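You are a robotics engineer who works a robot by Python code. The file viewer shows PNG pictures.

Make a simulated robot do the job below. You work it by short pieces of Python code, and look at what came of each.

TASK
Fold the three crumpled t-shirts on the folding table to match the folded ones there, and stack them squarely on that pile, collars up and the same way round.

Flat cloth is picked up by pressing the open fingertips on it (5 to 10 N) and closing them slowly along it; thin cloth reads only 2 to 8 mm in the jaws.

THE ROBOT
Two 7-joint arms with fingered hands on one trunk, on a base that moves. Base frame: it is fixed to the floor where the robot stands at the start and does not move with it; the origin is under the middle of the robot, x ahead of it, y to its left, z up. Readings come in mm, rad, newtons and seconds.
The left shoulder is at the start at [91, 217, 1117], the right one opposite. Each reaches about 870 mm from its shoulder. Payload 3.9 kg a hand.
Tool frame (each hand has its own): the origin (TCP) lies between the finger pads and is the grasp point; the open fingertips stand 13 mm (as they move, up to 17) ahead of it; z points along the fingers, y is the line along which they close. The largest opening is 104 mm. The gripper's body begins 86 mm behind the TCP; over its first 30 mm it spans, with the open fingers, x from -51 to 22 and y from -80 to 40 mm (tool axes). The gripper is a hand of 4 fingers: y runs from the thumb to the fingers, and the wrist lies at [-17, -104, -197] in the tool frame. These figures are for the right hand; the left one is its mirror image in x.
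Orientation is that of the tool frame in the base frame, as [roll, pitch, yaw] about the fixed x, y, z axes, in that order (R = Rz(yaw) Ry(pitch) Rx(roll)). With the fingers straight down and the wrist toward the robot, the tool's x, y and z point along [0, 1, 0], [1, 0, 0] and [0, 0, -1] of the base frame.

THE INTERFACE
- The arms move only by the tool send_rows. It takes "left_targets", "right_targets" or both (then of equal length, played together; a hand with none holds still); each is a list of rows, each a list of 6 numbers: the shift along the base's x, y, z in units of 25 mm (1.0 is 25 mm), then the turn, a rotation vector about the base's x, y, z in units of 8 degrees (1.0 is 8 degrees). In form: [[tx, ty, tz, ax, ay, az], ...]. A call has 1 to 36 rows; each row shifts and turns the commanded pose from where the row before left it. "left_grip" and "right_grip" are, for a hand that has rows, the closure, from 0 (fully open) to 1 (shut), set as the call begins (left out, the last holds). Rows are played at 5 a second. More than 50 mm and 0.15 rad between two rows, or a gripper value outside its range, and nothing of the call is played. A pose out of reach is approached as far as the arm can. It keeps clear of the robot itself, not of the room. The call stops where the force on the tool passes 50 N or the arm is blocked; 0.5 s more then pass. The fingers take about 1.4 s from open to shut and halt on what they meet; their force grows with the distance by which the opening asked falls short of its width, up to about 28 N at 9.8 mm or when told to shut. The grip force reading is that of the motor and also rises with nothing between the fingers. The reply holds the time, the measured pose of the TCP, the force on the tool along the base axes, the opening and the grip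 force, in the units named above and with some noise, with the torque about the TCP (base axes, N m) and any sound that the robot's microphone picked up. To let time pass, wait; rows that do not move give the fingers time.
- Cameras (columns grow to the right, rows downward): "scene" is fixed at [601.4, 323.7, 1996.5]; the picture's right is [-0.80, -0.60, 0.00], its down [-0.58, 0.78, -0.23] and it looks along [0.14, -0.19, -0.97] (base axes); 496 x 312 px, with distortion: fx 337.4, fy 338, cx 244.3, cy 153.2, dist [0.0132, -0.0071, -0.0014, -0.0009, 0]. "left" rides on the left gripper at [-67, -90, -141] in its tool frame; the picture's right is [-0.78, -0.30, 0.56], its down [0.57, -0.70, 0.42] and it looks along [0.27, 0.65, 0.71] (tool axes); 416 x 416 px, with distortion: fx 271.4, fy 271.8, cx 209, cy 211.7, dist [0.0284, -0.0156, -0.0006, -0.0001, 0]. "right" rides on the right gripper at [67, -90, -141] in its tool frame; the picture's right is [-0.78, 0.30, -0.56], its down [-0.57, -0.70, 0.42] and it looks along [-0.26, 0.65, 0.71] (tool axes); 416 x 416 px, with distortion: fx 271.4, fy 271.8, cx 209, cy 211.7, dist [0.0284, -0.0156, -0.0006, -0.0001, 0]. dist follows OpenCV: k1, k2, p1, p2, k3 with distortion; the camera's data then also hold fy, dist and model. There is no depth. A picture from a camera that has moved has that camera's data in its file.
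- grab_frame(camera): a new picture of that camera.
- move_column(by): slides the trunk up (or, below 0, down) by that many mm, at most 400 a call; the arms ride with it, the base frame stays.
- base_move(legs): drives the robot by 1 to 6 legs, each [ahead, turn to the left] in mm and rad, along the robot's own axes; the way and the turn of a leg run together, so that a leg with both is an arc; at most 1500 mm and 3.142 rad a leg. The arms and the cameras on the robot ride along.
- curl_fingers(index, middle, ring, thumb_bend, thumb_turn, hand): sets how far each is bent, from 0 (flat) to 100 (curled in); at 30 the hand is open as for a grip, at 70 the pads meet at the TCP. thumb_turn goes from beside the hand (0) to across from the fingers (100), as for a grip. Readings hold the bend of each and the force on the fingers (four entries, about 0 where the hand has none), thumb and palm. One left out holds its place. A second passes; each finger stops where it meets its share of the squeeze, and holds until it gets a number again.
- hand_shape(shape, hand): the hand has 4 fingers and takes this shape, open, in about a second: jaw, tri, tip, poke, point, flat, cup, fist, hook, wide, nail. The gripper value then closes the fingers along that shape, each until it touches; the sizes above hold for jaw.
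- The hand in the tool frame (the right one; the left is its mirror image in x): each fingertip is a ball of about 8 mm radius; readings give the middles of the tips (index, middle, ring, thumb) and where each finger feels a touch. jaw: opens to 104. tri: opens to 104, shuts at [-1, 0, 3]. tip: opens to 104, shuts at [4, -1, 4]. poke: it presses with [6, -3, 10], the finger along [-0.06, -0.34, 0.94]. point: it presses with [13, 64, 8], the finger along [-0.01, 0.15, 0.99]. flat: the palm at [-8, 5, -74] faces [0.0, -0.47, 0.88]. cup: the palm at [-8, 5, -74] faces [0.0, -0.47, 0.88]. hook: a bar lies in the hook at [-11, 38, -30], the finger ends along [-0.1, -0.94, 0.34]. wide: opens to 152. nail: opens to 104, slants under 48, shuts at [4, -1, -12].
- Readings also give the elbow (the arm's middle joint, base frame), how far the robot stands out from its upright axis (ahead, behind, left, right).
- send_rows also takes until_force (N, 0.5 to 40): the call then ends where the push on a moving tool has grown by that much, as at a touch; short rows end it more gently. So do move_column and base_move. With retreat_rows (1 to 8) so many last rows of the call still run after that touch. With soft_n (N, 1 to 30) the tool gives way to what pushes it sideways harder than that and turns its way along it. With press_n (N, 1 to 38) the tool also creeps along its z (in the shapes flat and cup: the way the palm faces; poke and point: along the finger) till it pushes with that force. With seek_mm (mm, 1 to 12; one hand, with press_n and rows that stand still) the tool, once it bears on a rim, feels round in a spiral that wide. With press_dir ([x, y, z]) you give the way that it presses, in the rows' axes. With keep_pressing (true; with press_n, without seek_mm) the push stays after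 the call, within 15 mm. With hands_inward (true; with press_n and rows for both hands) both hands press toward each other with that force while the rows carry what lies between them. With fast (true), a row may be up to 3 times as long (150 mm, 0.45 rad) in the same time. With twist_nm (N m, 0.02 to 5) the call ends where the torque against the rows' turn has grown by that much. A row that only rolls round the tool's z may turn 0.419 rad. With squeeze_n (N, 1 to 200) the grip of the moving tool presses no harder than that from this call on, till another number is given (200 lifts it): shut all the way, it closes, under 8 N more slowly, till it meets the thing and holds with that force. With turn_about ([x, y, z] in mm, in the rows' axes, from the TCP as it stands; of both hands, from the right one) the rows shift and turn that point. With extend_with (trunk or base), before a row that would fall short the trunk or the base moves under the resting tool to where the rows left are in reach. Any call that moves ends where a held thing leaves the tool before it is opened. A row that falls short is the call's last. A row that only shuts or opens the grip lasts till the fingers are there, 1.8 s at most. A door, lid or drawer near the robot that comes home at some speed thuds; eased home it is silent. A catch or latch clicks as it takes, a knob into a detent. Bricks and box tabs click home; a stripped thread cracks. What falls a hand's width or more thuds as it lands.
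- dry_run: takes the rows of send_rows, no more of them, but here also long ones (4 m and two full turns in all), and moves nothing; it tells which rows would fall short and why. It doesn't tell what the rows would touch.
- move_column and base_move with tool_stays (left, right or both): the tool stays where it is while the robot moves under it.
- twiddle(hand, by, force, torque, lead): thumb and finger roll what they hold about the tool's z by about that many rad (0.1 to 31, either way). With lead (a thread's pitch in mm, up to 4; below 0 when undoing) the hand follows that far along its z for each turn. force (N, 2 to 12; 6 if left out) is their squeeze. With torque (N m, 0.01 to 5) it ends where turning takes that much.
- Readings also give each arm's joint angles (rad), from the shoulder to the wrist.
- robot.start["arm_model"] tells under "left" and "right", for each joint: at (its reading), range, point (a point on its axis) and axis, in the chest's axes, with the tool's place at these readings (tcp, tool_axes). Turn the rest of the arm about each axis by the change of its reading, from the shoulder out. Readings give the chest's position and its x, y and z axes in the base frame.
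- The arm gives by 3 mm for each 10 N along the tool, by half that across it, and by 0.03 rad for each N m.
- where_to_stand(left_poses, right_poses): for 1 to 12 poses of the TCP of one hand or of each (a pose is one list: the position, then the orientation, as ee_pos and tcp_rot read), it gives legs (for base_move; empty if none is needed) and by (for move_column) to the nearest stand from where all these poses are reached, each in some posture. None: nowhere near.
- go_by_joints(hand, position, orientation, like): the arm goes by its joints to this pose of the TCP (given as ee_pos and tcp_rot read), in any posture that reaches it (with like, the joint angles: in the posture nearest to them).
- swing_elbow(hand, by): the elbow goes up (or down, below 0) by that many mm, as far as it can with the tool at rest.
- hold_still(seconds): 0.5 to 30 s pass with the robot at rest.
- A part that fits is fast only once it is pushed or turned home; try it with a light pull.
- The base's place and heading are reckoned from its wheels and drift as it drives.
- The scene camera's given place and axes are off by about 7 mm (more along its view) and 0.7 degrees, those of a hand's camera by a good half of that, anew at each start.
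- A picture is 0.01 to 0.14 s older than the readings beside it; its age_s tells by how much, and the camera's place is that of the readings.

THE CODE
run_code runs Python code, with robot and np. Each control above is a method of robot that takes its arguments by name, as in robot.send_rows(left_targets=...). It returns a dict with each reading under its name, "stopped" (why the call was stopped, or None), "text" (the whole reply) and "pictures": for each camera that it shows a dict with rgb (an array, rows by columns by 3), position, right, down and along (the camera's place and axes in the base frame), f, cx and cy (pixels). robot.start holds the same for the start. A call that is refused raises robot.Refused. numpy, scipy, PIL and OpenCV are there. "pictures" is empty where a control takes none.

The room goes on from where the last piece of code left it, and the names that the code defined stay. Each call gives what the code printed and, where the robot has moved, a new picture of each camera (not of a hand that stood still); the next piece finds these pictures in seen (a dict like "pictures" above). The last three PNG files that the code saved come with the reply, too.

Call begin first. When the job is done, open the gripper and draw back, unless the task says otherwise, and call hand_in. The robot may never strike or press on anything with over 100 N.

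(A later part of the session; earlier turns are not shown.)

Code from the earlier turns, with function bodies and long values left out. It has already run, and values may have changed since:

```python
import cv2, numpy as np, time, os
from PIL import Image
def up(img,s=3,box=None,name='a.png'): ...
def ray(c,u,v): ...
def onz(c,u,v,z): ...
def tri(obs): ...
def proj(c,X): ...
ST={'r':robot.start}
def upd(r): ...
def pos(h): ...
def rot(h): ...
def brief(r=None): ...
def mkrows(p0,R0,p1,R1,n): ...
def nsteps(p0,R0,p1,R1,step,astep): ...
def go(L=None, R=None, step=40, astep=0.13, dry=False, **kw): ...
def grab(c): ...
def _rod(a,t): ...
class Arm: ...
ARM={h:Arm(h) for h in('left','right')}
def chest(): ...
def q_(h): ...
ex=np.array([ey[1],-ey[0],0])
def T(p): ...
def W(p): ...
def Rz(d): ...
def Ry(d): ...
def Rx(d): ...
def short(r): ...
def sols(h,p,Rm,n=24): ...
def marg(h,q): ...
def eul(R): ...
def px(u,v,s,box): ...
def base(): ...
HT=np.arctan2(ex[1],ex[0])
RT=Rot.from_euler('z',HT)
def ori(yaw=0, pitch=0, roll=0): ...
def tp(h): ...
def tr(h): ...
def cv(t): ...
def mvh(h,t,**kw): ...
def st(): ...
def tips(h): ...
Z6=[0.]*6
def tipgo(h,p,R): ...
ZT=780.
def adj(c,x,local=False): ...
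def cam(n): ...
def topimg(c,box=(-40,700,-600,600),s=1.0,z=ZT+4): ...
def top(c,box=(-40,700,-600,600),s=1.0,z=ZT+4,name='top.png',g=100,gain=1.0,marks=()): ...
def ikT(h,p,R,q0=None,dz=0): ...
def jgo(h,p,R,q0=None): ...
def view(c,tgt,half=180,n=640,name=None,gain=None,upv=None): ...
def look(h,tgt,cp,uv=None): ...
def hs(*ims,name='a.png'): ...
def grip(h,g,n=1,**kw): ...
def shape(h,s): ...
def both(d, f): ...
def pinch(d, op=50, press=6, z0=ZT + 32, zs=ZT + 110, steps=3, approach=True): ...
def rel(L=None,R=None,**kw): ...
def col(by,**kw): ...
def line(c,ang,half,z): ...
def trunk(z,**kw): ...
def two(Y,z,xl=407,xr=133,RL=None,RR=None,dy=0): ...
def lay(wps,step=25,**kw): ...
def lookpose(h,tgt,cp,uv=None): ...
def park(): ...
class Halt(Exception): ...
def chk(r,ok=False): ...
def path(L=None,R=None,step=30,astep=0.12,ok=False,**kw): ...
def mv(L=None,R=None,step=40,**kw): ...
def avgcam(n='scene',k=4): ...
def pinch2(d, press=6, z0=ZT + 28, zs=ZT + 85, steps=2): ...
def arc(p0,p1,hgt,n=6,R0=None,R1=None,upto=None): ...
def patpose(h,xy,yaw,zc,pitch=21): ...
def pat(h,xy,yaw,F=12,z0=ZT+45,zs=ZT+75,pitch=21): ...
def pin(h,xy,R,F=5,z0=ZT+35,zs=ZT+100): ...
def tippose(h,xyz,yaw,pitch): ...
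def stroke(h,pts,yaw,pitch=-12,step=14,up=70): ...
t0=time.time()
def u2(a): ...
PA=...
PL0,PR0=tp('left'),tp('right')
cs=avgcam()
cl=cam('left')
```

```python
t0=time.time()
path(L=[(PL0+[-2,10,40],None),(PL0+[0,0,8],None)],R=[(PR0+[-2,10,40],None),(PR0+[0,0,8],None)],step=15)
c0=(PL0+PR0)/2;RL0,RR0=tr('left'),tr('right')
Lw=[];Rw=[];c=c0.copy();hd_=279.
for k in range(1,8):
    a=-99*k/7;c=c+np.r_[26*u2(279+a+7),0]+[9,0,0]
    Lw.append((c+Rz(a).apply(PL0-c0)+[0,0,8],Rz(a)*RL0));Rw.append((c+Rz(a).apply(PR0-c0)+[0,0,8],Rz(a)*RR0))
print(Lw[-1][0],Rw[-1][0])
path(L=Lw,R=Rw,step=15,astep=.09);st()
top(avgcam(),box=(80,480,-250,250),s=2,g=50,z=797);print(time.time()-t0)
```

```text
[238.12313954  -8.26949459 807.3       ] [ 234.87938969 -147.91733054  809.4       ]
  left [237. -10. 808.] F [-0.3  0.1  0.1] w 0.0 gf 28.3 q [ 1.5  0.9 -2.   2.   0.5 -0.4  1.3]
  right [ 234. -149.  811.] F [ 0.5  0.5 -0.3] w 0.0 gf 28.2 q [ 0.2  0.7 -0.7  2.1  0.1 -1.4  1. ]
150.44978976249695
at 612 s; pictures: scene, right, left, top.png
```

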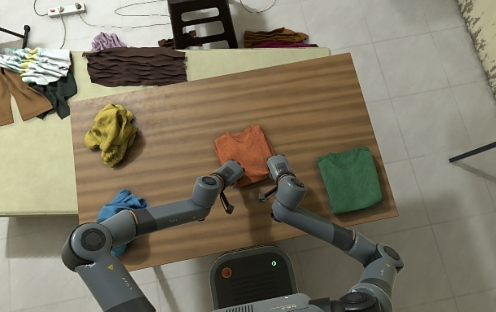

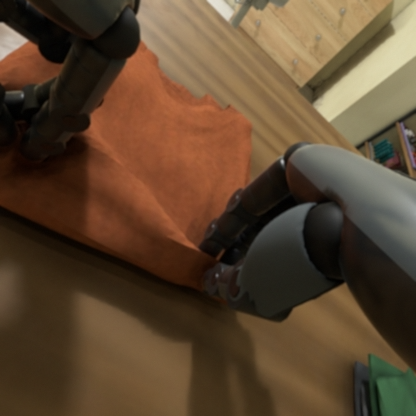

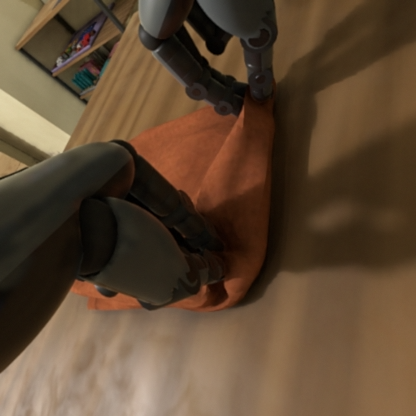

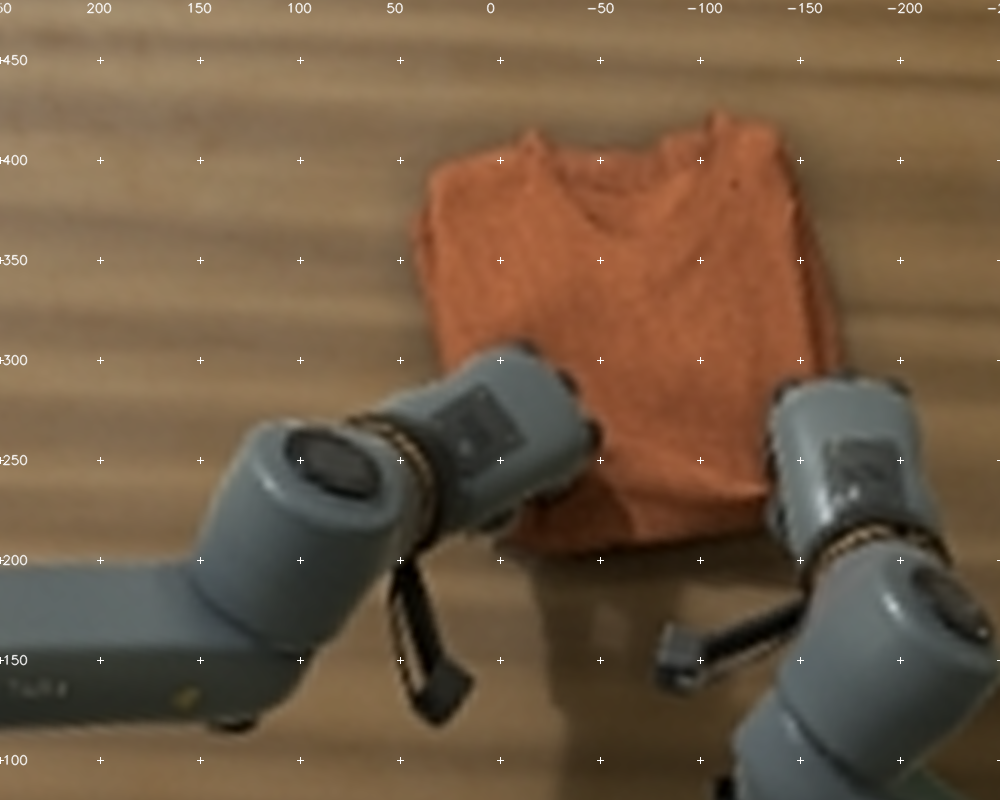

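```python
t0=time.time()
mv(L=([228,-14,805],None),R=([210,-153,807],None),step=8)
grip('both',0.7);rel(L=[0,0,100],R=[0,0,100],step=20)
jgo('left',[200,150,980],ori(-50));mv(R=([170,-230,1000],ori(50)));st()
cl=cam('left');mv(R=([420,-420,1000],ori(50)))
cs=avgcam();top(cs,box=(0,460,-560,80),s=1.8,g=50,z=800);hs(view(cl,[300,-70,795],150));print(time.time()-t0)
```

```text
left [201. 150. 981.] F [-0.6 -0.1  0.1] w 32.2 gf 0.0 q [ 0.3  1.2 -0.3  2.4  1.3 -1.2  0.2]
  right [ 170. -232. 1001.] F [-0.6 -0.3 -0.2] w 33.9 gf 0.0 q [ 0.1  1.   0.1  2.4  1.4 -1.5 -0.1]
64.03244614601135
at 624 s; pictures: scene, right, left, top.png, a.png
```

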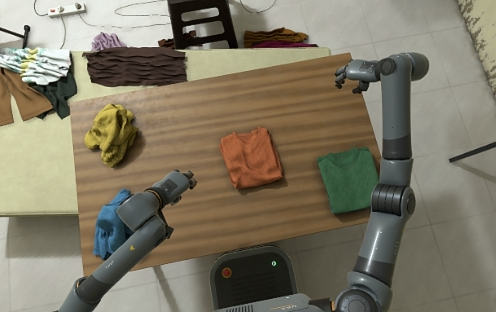

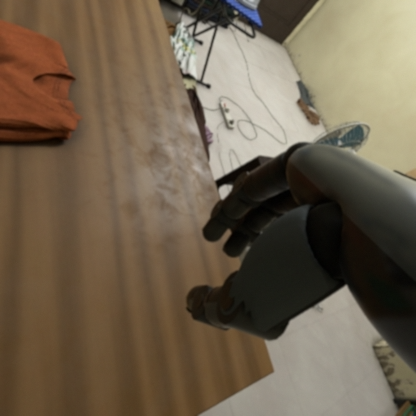

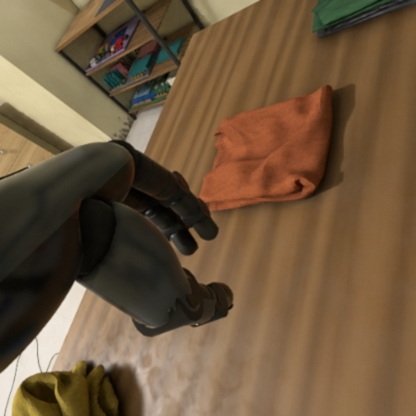

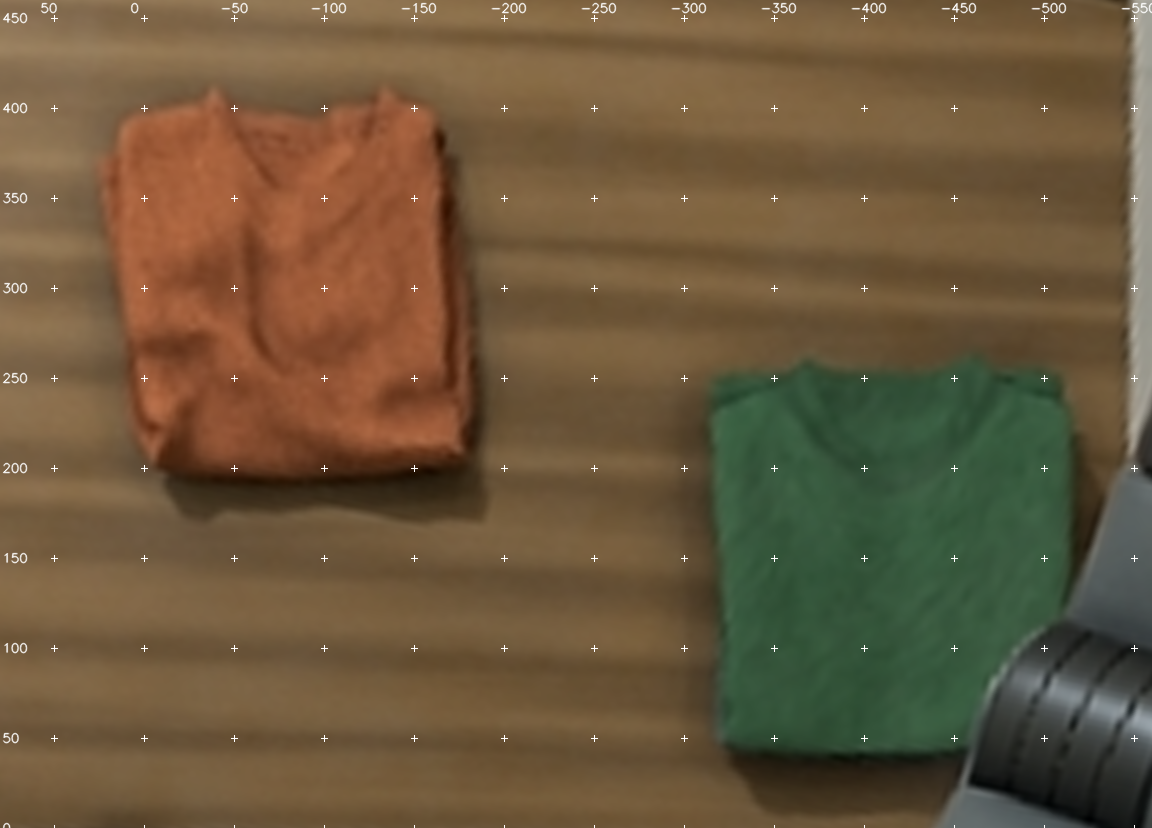

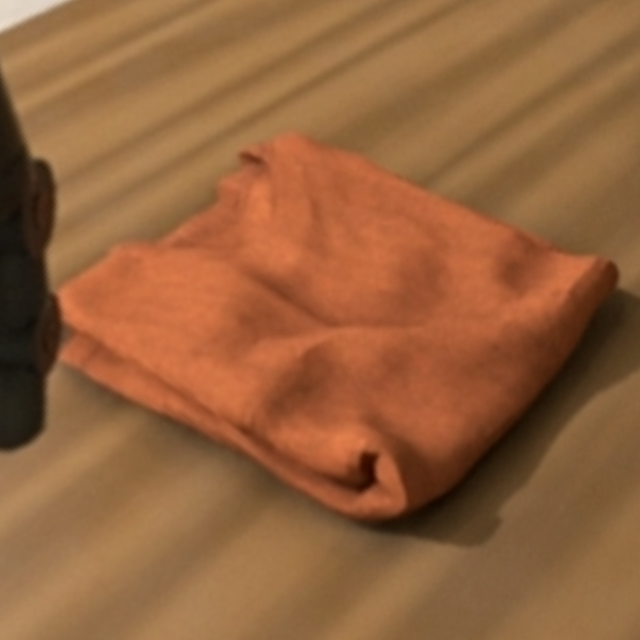

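```python
t0=time.time()
mv(L=([300,100,980],ori(-40,15)),R=([300,-250,980],ori(20,15)))
r=upd(robot.base_move(legs=[[-120,0]]));short(r);print(T(base()[0]),base()[1]-HT)
RLs,RRs=ori(-30,42),ori(8,42)
for dz in(0,-60):
  for p,z in(([195,-30],805),([300,-30],1020),([250,-347],1020),([50,-347],850)):
    q,e=ikT('left',[*p,z],RLs,dz=dz);q2,e2=ikT('right',[p[0],p[1]-122,z],RRs,dz=dz)
    print(dz,p,z,q.round(1),round(e),ARM['left'].fk(q,True)[2][3].round(),'|',q2.round(1),round(e2),ARM['right'].fk(q2,True)[2][3].round())
print(chest()[0])
```

```text
[-3.91618351e+02  2.37858938e-01  0.00000000e+00] -0.019036769484047644
0 [195, -30] 805 [ 0.   0.1 -0.6  1.7 -0.3 -0.2  0.4] 0 [  96.  236. -289.] | [-0.2  0.1 -0.3  1.8 -0.5 -0.2  0.6] 0 [  44. -238. -289.]
0 [300, -30] 1020 [ 0.7  0.5 -0.7  1.8  0.1 -0.7  0.8] 0 [ 277.  320. -188.] | [ 0.5  0.7 -0.6  1.9 -0.1 -0.8  1. ] 0 [ 230. -392. -179.]
0 [250, -347] 1020 [ 1.2 -0.2 -1.   0.9 -0.4 -0.7  1.3] 0 [ 313.   83. -113.] | [ 0.   1.1  0.1  1.8  1.1 -0.4  0.1] 0 [ 100. -482. -128.]
0 [50, -347] 850 [ 0.7 -0.2 -1.4  1.1 -0.8 -1.   1.6] 0 [ 233.  116. -221.] | [-0.8  1.   0.1  2.   0.6  0.2  0.3] 0 [ -73. -457. -105.]
-60 [195, -30] 805 [ 0.1  0.3 -0.7  1.8 -0.4 -0.4  0.8] 0 [ 134.  294. -275.] | [-0.   0.5 -0.5  1.9 -0.7 -0.5  1.2] 0 [  84. -354. -259.]
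-60 [300, -30] 1020 [ 0.8  0.6 -0.7  1.8  0.2 -0.8  0.8] 0 [ 300.  327. -157.] | [ 0.6  0.8 -0.6  2.   0.  -0.9  1. ] 0 [ 252. -400. -151.]
-60 [250, -347] 1020 [ 1.3 -0.2 -1.   1.  -0.2 -0.8  1.2] 0 [326.  84. -87.] | [ 0.1  1.   0.2  1.9  1.1 -0.6  0. ] 0 [ 119. -475. -136.]
-60 [50, -347] 850 [ 0.7 -0.2 -1.4  1.3 -0.7 -1.1  1.5] 0 [ 252.  118. -208.] | [-0.9  1.   0.3  2.1  0.6  0.2  0.4] 0 [ -86. -460.  -80.]
[ 285.6  620.3 1166.1]
at 627 s; pictures: scene, right, left
```

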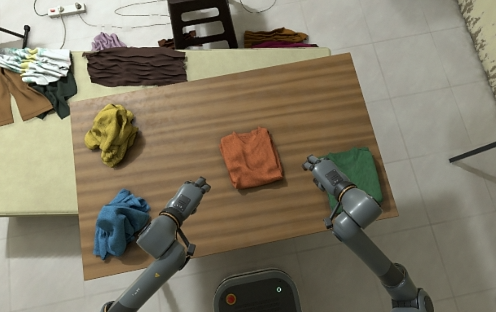

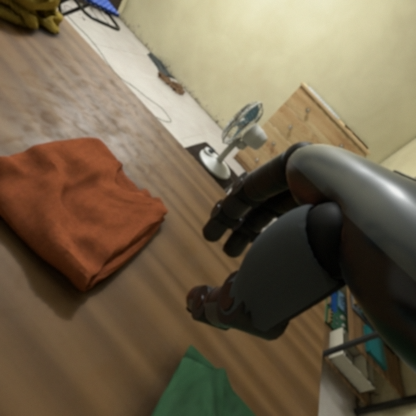

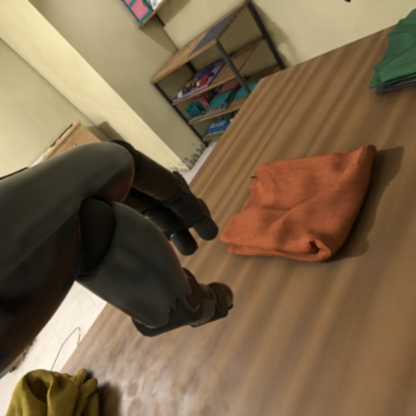

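```python
t0=time.time()
trunk(1090,tool_stays='both')
def thumbpose(h,xyz,R): return np.array(xyz,float)-R.apply(ST['r'][h+'_fingertips'][3]),R
grip('both',1-42/104)
RLs,RRs=ori(-28,40),ori(8,40)
mv(L=thumbpose('left',[165,-27,860],RLs),R=thumbpose('right',[172,-156,860],RRs));st()
mv(L=thumbpose('left',[165,-27,800],RLs),R=thumbpose('right',[172,-156,800],RRs),step=12)
r=upd(robot.send_rows(left_targets=[Z6]*10,right_targets=[Z6]*10,press_n=2.5,press_dir=[0,0,-1]));short(r);st()
print(tips('left').round(),tips('right').round())
hs(view(cam('left'),tp('left'),110),view(cam('right'),tp('right'),110));print(time.time()-t0)
```

```text
left [184. -35. 883.] F [-0.1  0.3  0. ] w 41.9 gf 0.1 q [ 0.3  0.4 -0.8  2.  -0.3 -0.8  0.8]
  right [ 191. -155.  879.] F [ 0.3 -0.2 -1.1] w 41.8 gf 0.0 q [ 0.   0.4 -0.4  2.2 -0.3 -0.8  0.6]
  left [182. -40. 810.] F [-1.   1.1  3.1] w 40.8 gf 0.1 q [ 0.2  0.4 -0.8  1.9 -0.4 -0.6  0.8]
  right [ 193. -153.  812.] F [-0.7  0.5 -0.4] w 41.8 gf 0.1 q [-0.1  0.3 -0.4  2.  -0.4 -0.6  0.7]
[[199. -59. 825.]
 [209. -42. 826.]
 [161.   5. 847.]
 [165. -31. 790.]] [[ 216. -141.  828.]
 [ 219. -160.  827.]
 [ 158. -189.  848.]
 [ 173. -156.  790.]]
10.704833030700684
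at 635 s; pictures: scene, right, left, a.png
```

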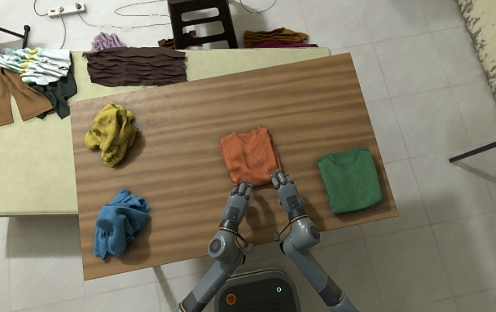

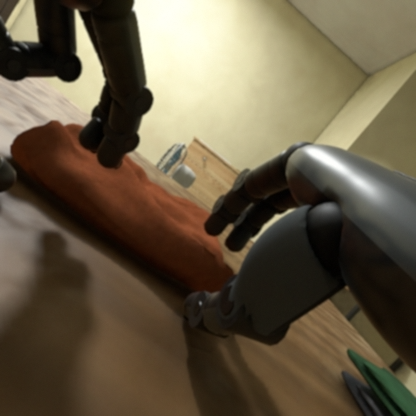

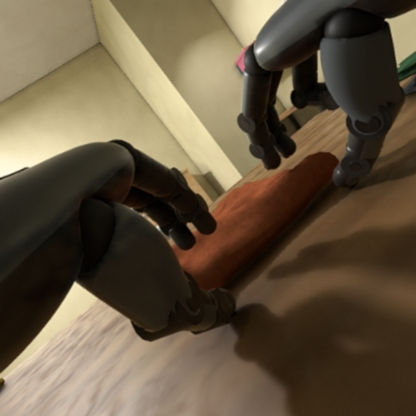

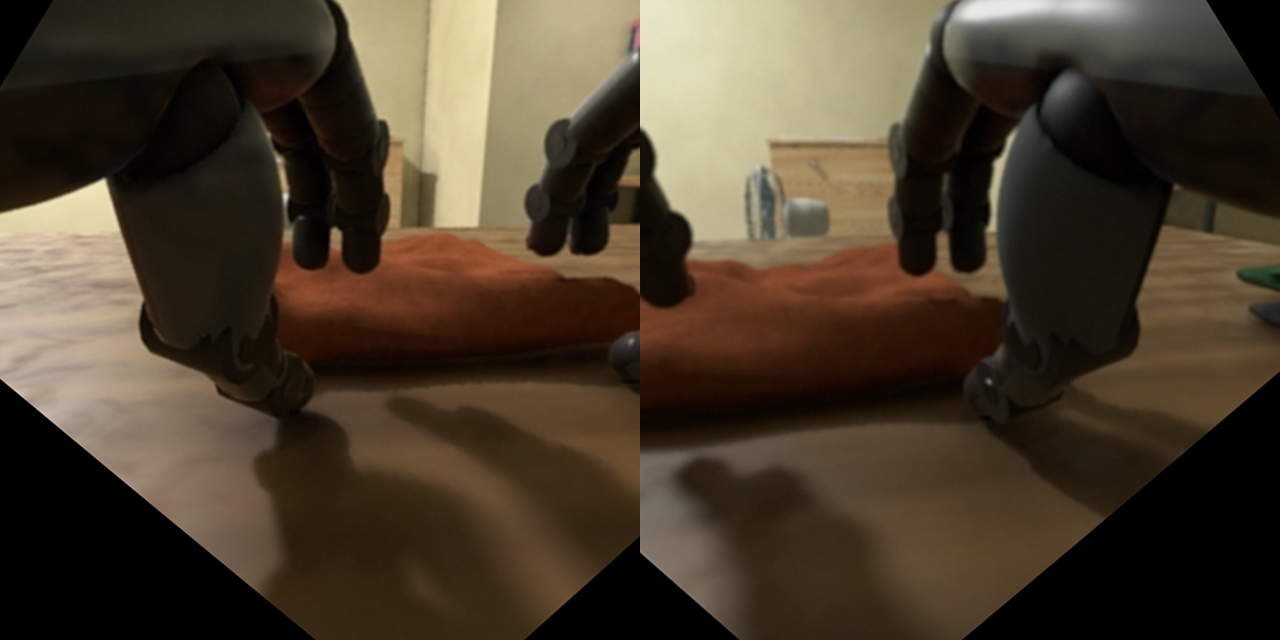

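```python
t0=time.time()
rel(L=[42,6,0.5],R=[42,0,0],step=8);st()
a,b=view(cam('left'),tp('left'),90,n=450),view(cam('right'),tp('right'),90,n=450)
for g in(.75,.88,1):
    r=upd(robot.send_rows(left_targets=[[*map(float,RT.apply([3,0,-2.5])/25),0,0,0],Z6],right_targets=[[*map(float,RT.apply([3,0,-2.5])/25),0,0,0],Z6],left_grip=g,right_grip=g))
grip('both',1,n=2);st()
c_,d_=view(cam('left'),tp('left'),90,n=450),view(cam('right'),tp('right'),90,n=450)
Image.fromarray(np.vstack([np.hstack([a['rgb'],b['rgb']]),np.hstack([c_['rgb'],d_['rgb']])])).save('a.png')
top(avgcam(),box=(130,460,-250,80),s=2,g=50,z=800);print(time.time()-t0)
```

```text
left [225. -32. 812.] F [-0.7 -0.3  1.7] w 42.0 gf 0.1 q [ 0.3  0.4 -0.7  1.8 -0.3 -0.5  0.8]
  right [ 236. -153.  812.] F [0.1 0.1 0.2] w 42.0 gf 0.1 q [ 0.1  0.3 -0.4  1.9 -0.3 -0.6  0.7]
  left [232. -32. 804.] F [ 0.1 -0.4  1. ] w 3.2 gf 27.9 q [ 0.3  0.4 -0.7  1.7 -0.4 -0.5  0.8]
  right [ 244. -155.  802.] F [-1.2  0.1 -0.7] w 6.9 gf 28.1 q [ 0.1  0.3 -0.4  1.8 -0.4 -0.5  0.7]
56.56072521209717
at 640 s; pictures: scene, right, left, a.png, top.png
```

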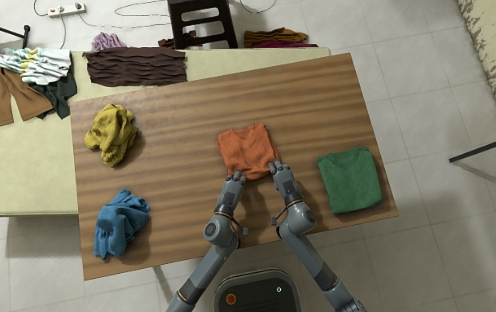

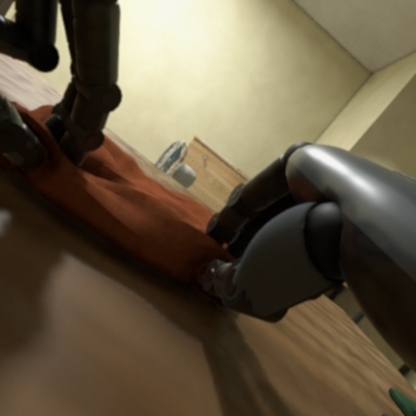

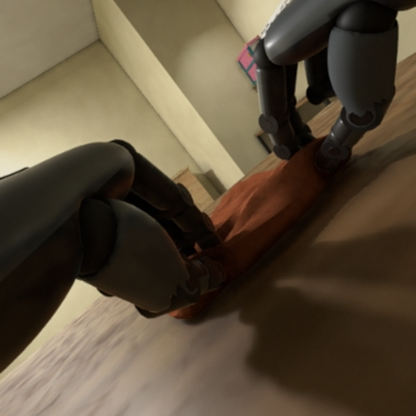

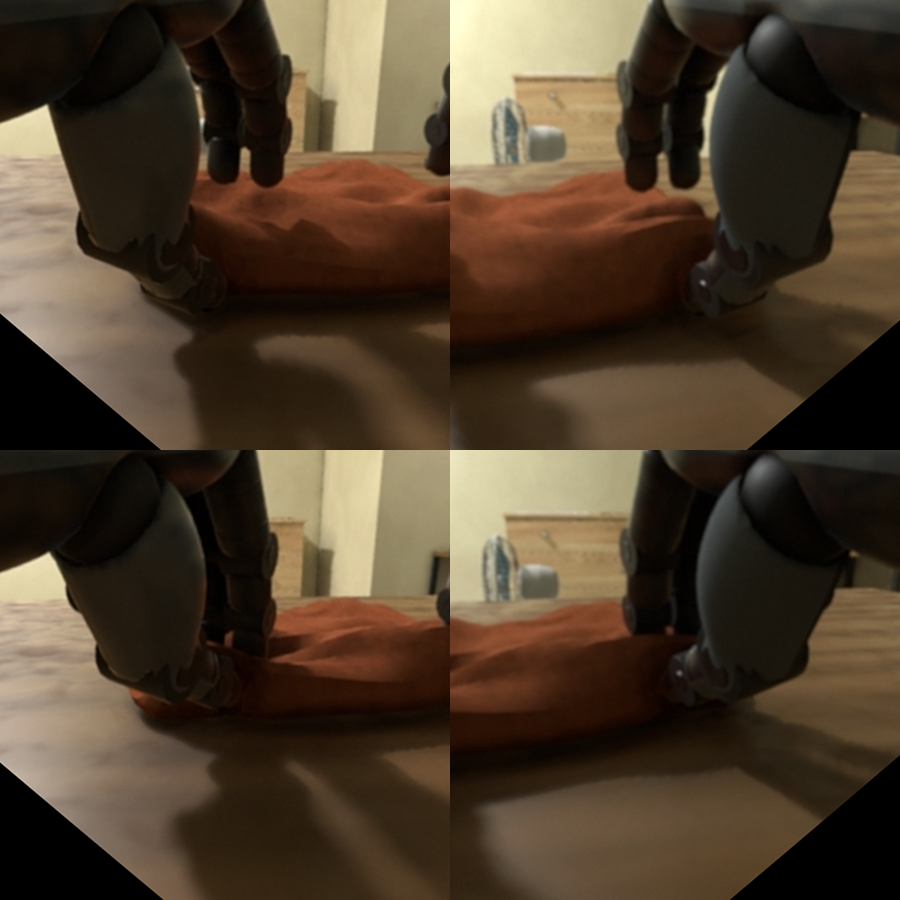

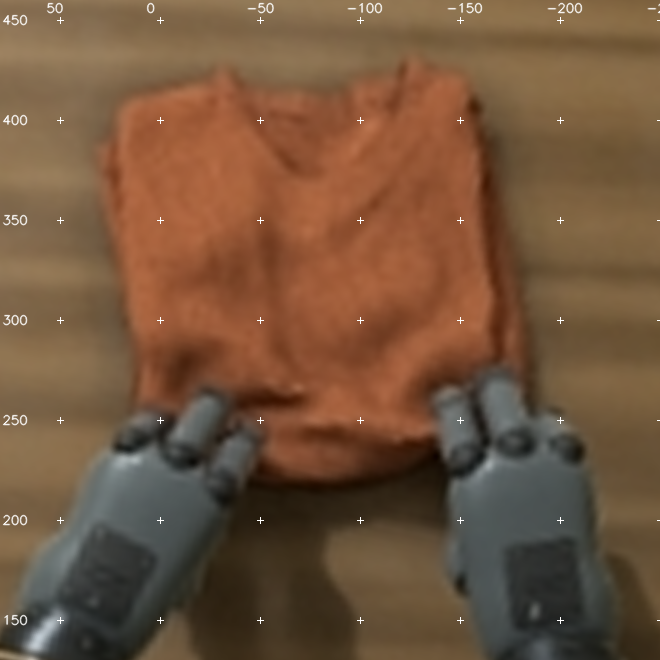

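```python
t0=time.time()
GL,GR=tp('left'),tp('right');GC=(GL+GR)/2;print(GC)
def carry(wps,step=20,**kw):
    # wps: (cx,cy,z,pitch,dyaw)
    Lw=[];Rw=[]
    for cx,cy,z,pt,a in wps:
        c=np.array([cx,cy,z],float);f=np.array([1,1,0])
        Lw.append((c+Rz(a).apply((GL-GC)*f),Rz(a)*Ry(40-pt)*RLs));Rw.append((c+Rz(a).apply((GR-GC)*f),Rz(a)*Ry(40-pt)*RRs))
    return path(L=Lw,R=Rw,step=step,**kw)
carry([(245,-93,850,40,0),(290,-90,930,35,0),(350,-88,1010,30,-2)],step=18);upd(robot.hold_still(seconds=.6));st()
cl,cr,cs=cam('left'),cam('right'),avgcam()
hs(view(cl,[350,-90,930],140,n=500),view(cr,[350,-90,930],140,n=500),view(cs,[350,-90,930],170,n=500,upv=ex));print(time.time()-t0)
```

```text
[238.4218447  -93.33876245 802.9       ]
  left [ 348.  -30. 1008.] F [-0.4 -0.3 -0.1] w 2.4 gf 28.1 q [ 1.   0.5 -0.7  1.6  0.6 -0.8  0.6]
  right [ 354. -148. 1010.] F [-0.8  0.2  0.5] w 3.4 gf 28.5 q [ 0.8  0.4 -0.3  1.7  0.2 -1.1  0.5]
144.34437251091003
at 645 s; pictures: scene, right, left, a.png
```

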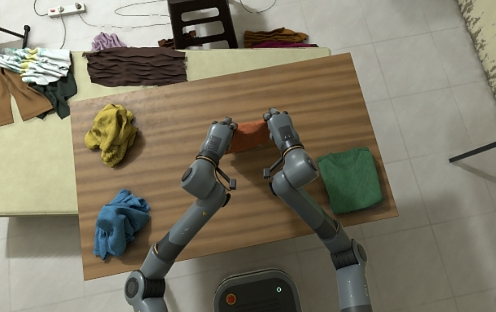

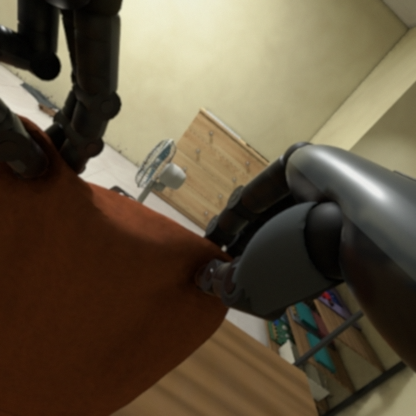

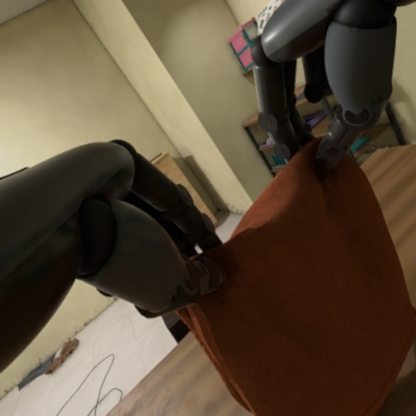

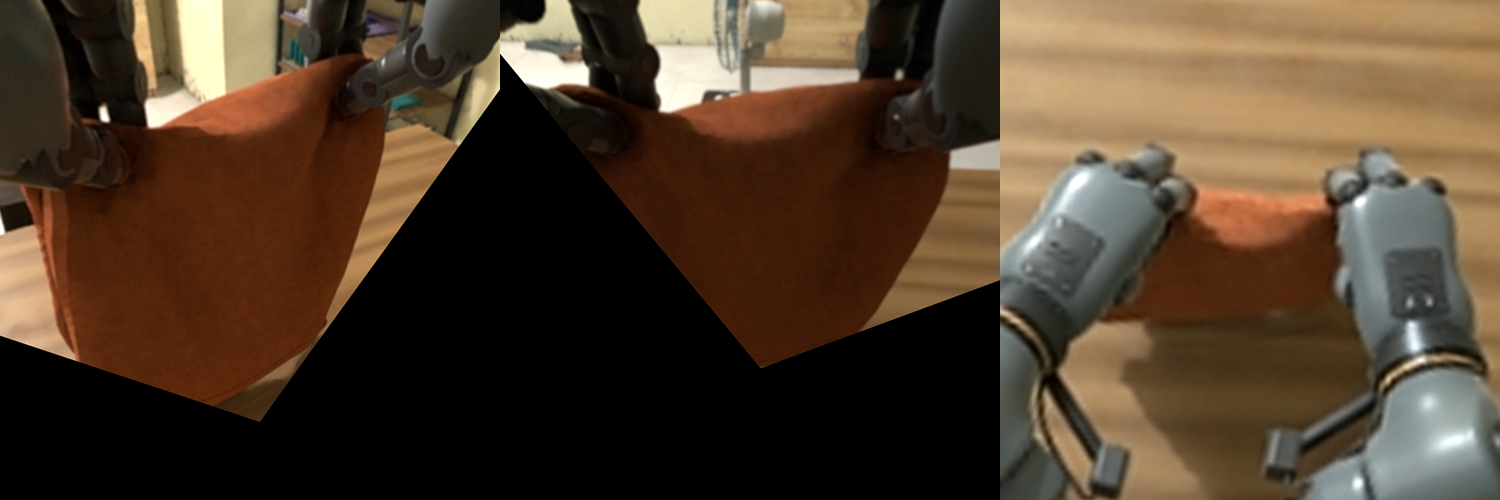

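```python
t0=time.time()
carry([(425,-90,1000,30,-2)],step=20);upd(robot.hold_still(seconds=.5))
carry([(405,-90,968,30,-2),(345,-90,918,32,-2),(285,-90,865,36,-2),(245,-90,822,40,-2),(235,-90,806,40,-2)],step=14);st()
top(avgcam(),box=(130,460,-250,80),s=2,g=50,z=800);print(time.time()-t0)
```

```text
left [232. -30. 809.] F [-0.1  0.2  0. ] w 2.3 gf 27.8 q [ 0.3  0.3 -0.7  1.8 -0.2 -0.5  0.7]
  right [ 240. -153.  807.] F [-0.2 -0.4  0.9] w 2.9 gf 27.8 q [ 0.1  0.3 -0.4  1.9 -0.4 -0.6  0.7]
411.4429123401642
at 656 s; pictures: scene, right, left, top.png
```

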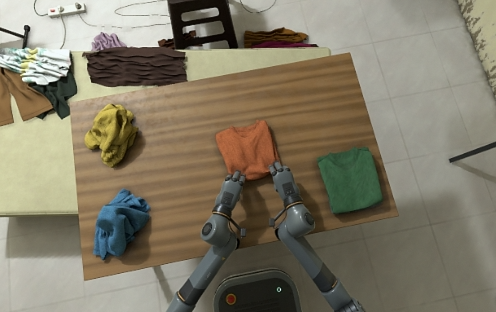

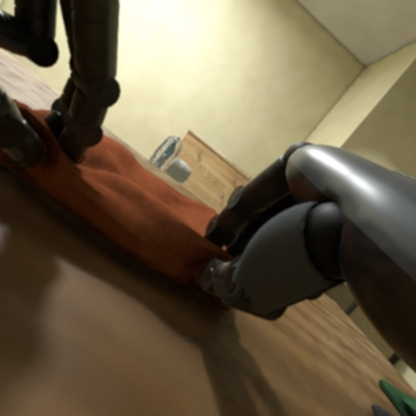

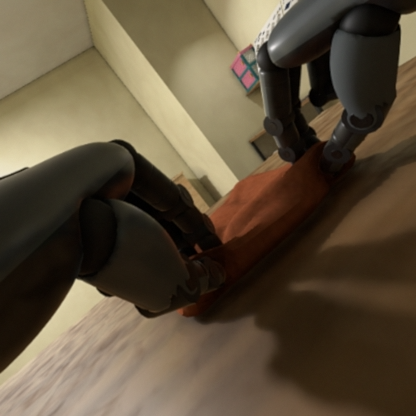

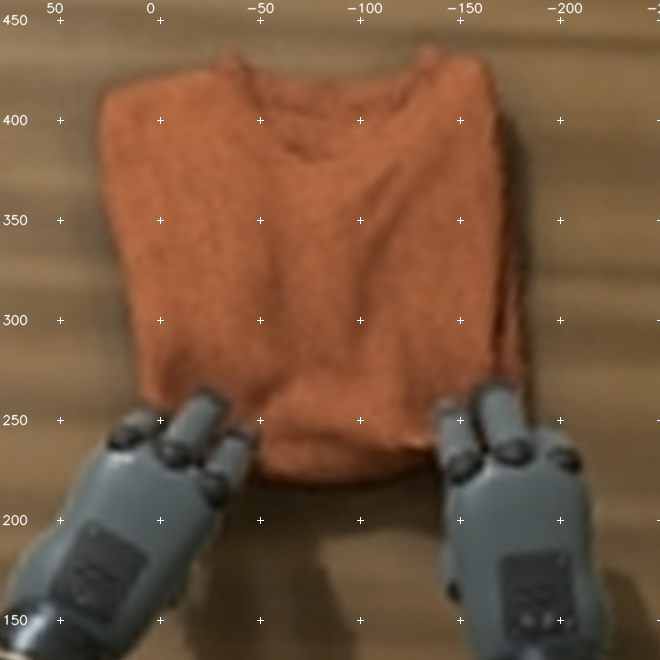

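```python
t0=time.time()
carry([(245,-91,850,40,-2),(290,-91,930,35,-2),(330,-95,1010,32,-3),(320,-120,1060,32,-4)],step=25)
trunk(1150,tool_stays='both')
carry([(252,-415,1055,34,-5.5)],dry=True)
carry([(252,-415,1055,34,-5.5)],step=25);upd(robot.hold_still(seconds=.5));st()
cl,cr,cs=cam('left'),cam('right'),cam('scene')
hs(view(cl,[250,-410,930],170,n=500),view(cr,[250,-410,930],170,n=500),view(cs,[200,-410,900],200,n=500,upv=ex))
carry([(232,-415,1006,32,-5.5),(172,-415,956,32,-5.5),(112,-415,903,32,-5.5),(72,-415,860,34,-5.5),(62,-415,844,34,-5.5)],dry=True)
print(time.time()-t0)
```

```text
16 ['every row is in reach']
  left [ 254. -352. 1056.] F [-0.6  0.4 -0.2] w 2.3 gf 27.7 q [ 1.4 -0.1 -1.2  1.   0.2 -0.8  1.3]
  right [ 253. -477. 1057.] F [-2.7  0.4  1.4] w 3.0 gf 27.8 q [ 0.3  0.8  0.3  1.8  0.9 -1.   0. ]
16 ['every row is in reach']
395.93179988861084
at 670 s; pictures: scene, right, left, a.png
```

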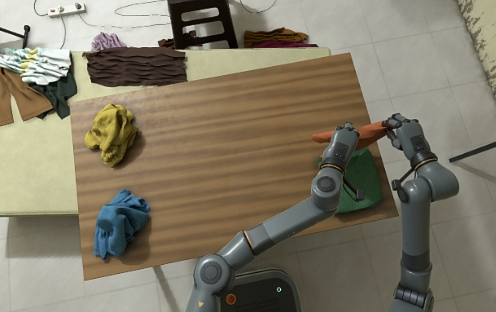

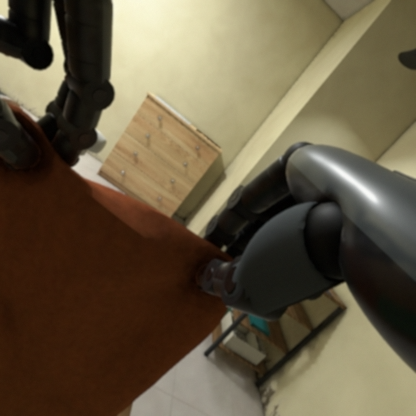

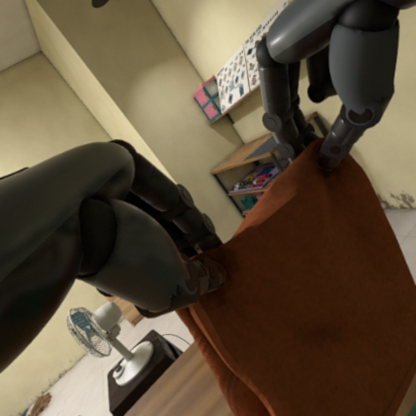

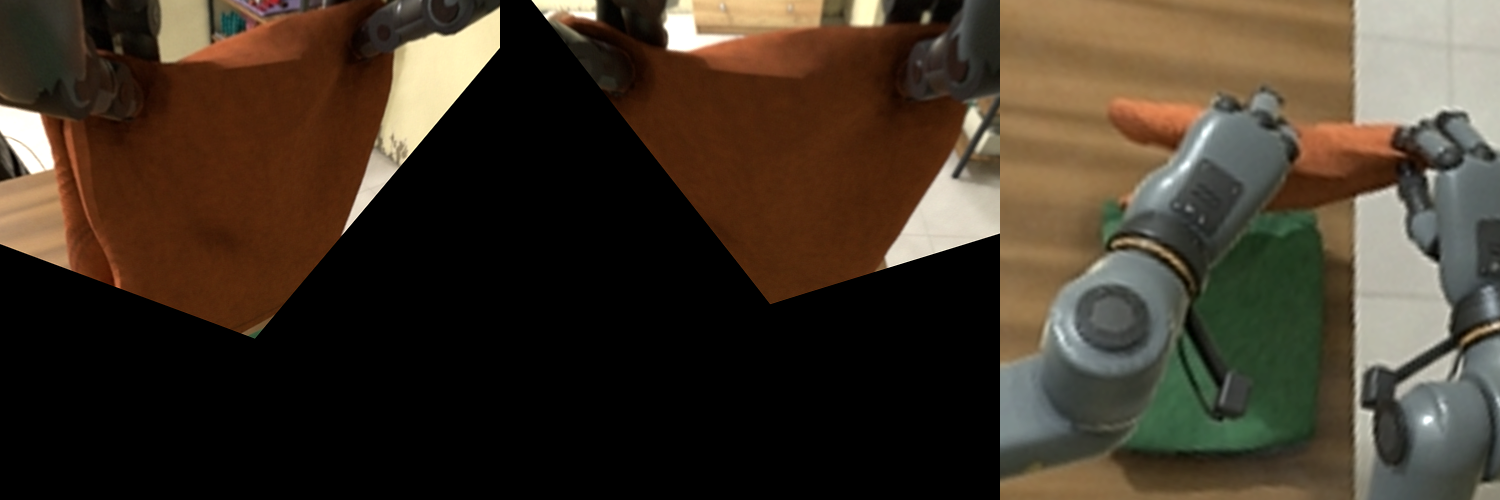

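```python
t0=time.time()
carry([(245,-415,1035,32,-5.5),(228,-415,1006,32,-5.5),(170,-415,956,32,-5.5),(111,-415,903,32,-5.5),(71,-415,860,34,-5.5),(61,-415,845,34,-5.5)],step=16);st()
cl,cr,cs=cam('left'),cam('right'),avgcam(k=2)
top(cs,box=(-20,320,-580,-240),s=2,g=50,z=838); hs(view(cl,[70,-400,830],130),view(cr,[70,-430,830],130)); print(time.time()-t0)
```

```text
left [  56. -353.  845.] F [ 1.  -0.6  0.7] w 2.3 gf 28.3 q [ 1.2 -0.1 -1.7  1.3 -0.2 -1.1  1.9]
  right [  60. -477.  844.] F [1.  0.4 0. ] w 3.0 gf 28.0 q [-0.5  0.5  0.4  2.2  1.1 -0.6 -0.4]
154.77100801467896
at 678 s; pictures: scene, right, left, top.png, a.png
```

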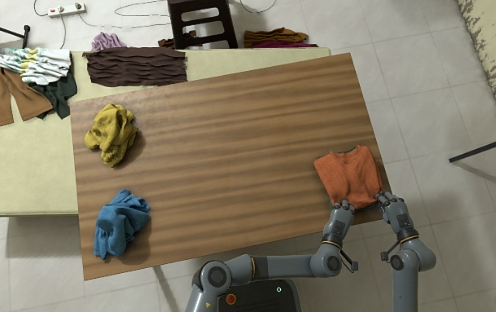

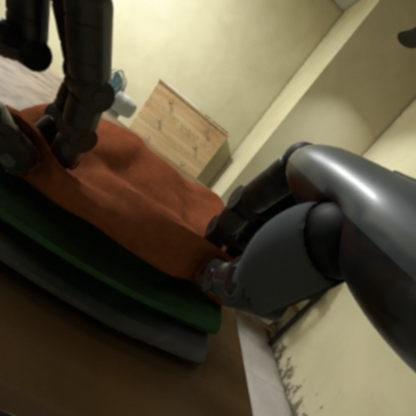

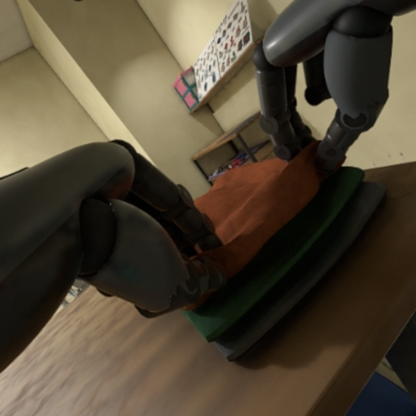

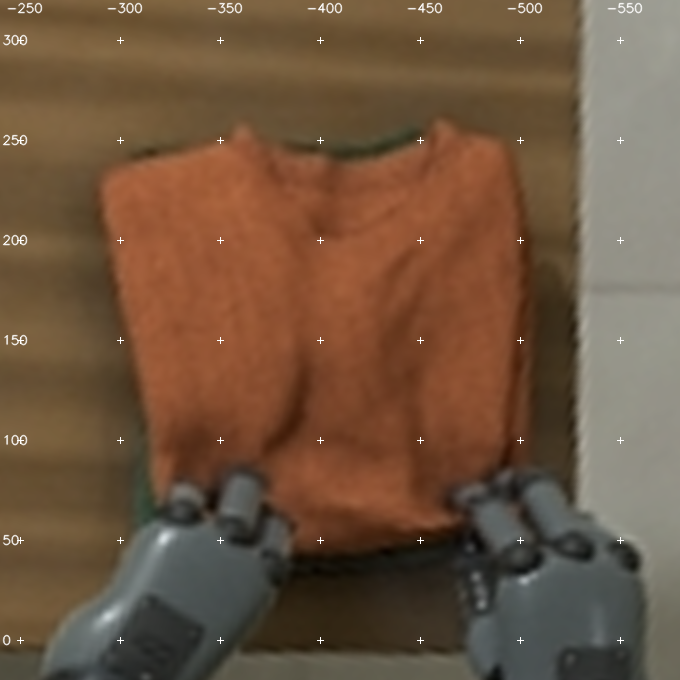

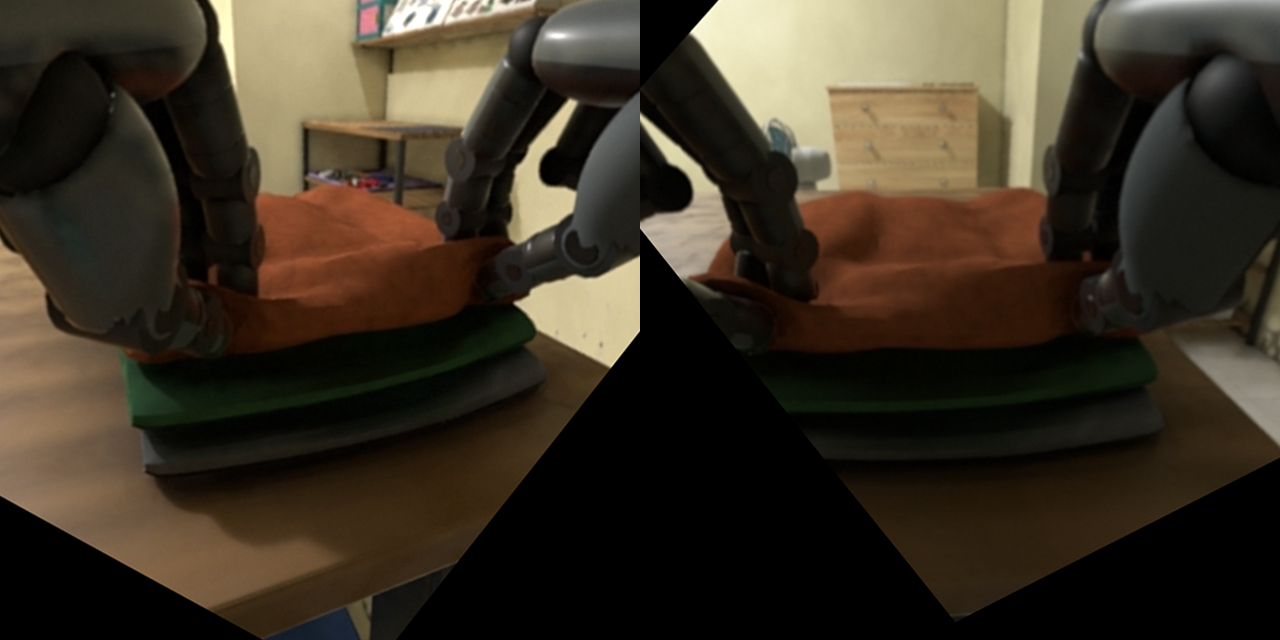

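```python
t0=time.time()
rel(L=[0,9,-2],R=[-3,1,-2],step=5)
grip('both',0.7);rel(L=[-35,5,15],R=[-35,0,15],step=12);rel(L=[0,20,90],R=[0,0,90],step=25)
mv(L=([150,-100,1000],ori(-60,5)),R=([60,-500,1000],ori(10,10)))
jgo('left',[200,-80,980],ori(-75));cl=cam('left')
cr=look('right',[150,-410,830],[-120,-480,1040],uv=(130,200));cs=avgcam(k=3);st()
top(cs,box=(-20,320,-580,-240),s=2,g=50,z=840); hs(view(cl,[150,-410,825],150),view(cr,[150,-410,825],150)); print(time.time()-t0)
```

```text
left [201. -80. 980.] F [0.4 0.4 0.7] w 30.7 gf 0.0 q [ 1.1  0.4 -0.7  1.6  1.2 -1.4 -0.2]
  right [  30. -508.  943.] F [-1.   0.5 -0.1] w 32.4 gf 0.1 q [-0.4  0.8  0.7  2.2  1.4 -1.2 -0.6]
55.99126982688904
at 689 s; pictures: scene, right, left, top.png, a.png
```

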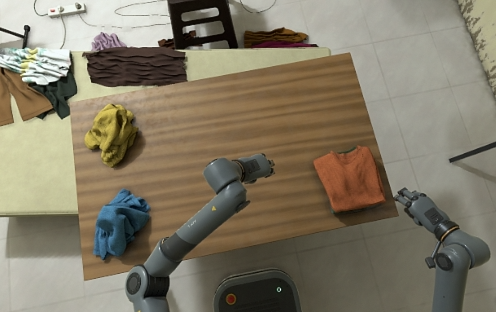

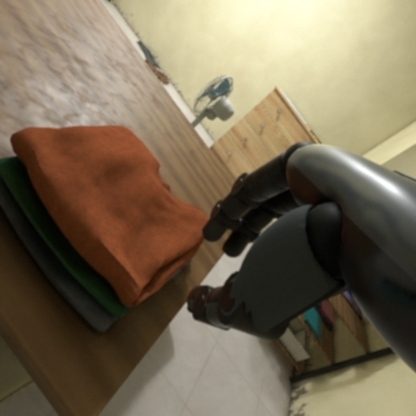

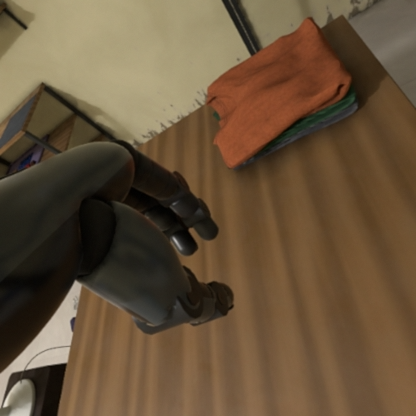

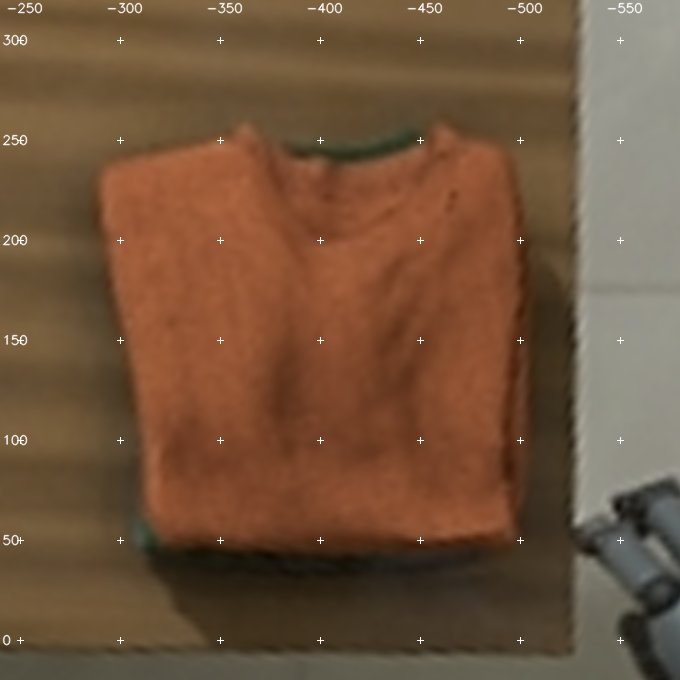

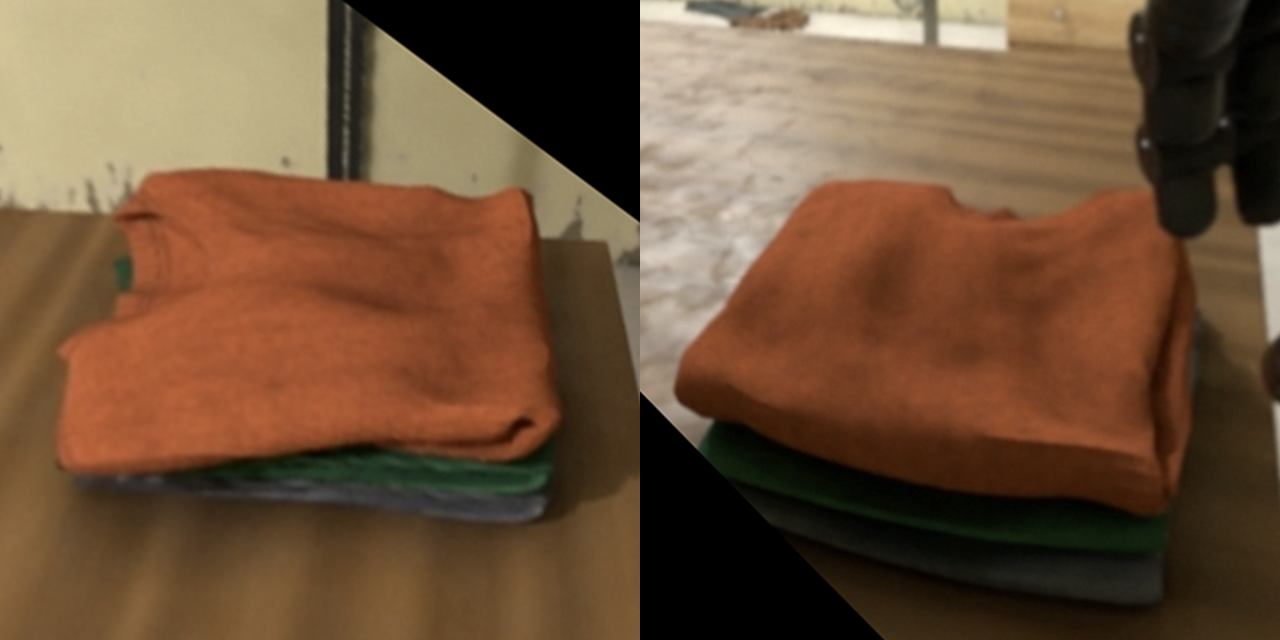

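```python
t0=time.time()
shape('left','jaw');shape('right','flat')
mv(L=([195,-255,900],ori(-85,8)),left_grip=0.9)
path(L=[([195,-258,835],None),([195,-296,835],None),([195,-270,838],None),([195,-255,900],None)],step=9);st()
mv(L=([200,-80,980],ori(-70)))
def pat(h,xy,yaw,F=8,z0=ZT+45,zs=ZT+75,pitch=22,n=10):
    mvh(h,patpose(h,xy,yaw,zs,pitch));mvh(h,patpose(h,xy,yaw,z0,pitch),step=20)
    r=upd(robot.send_rows(**{h+'_targets':[Z6]*n},press_n=F,press_dir=[0,0,-1]));short(r)
    print('pat',xy,'tips z',tips(h)[:,2].round(),'F',r[h+'_ft_force'])
    mvh(h,patpose(h,xy,yaw,zs,pitch),step=25)
mv(R=patpose('right',(190,-360),15,930,20))
pat('right',(200,-355),15,z0=855,zs=890,pitch=20)
pat('right',(205,-460),5,z0=855,zs=890,pitch=20)
mv(R=([30,-508,960],ori(20,5)))
cl=cam('left');cr=cam('right');cs=avgcam(k=3);st()
top(cs,box=(-20,320,-580,-240),s=2,g=50,z=840);hs(view(cl,[150,-410,825],150),view(cr,[150,-410,825],150));print(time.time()-t0,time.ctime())
```

```text
! left hand out of reach, approached as far as the arm can: row 13 (row 13: the arm would meet the robot's body; short by 5.0 mm and 0.0 rad)
  left [ 197. -291.  836.] F [ 0.6  0.4 -0.6] w 8.9 gf 0.2 q [ 1.4 -0.3 -1.   0.4  1.6 -0.8 -0.8]
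  right [  30. -508.  943.] F [ 0.2  0.2 -0.2] w 0.1 gf 0.0 q [-0.4  0.8  0.7  2.2  1.4 -1.2 -0.6]
Traceback (most recent call last):
  File "code75", line 5, in <module>
    path(L=[([195,-258,835],None),([195,-296,835],None),([195,-270,838],None),([195,-255,900],None)],step=9);st()
    ~~~~^^^^^^^^^^^^^^^^^^^^^^^^^^^^^^^^^^^^^^^^^^^^^^^^^^^^^^^^^^^^^^^^^^^^^^^^^^^^^^^^^^^^^^^^^^^^^^^^^^^^
  File "code48", line 23, in path
    r=chk(upd(robot.send_rows(**{h+'_targets':v[i:i+36] for h,v in rows.items()},**kw)),ok)
  File "code48", line 8, in chk
    if (m or r['stopped']) and not ok: st();raise Halt('fell short or stopped')
                                            ^^^^^^^^^^^^^^^^^^^^^^^^^^^^^^^^^^^
Halt: fell short or stopped
at 695 s; pictures: scene, right, left
```

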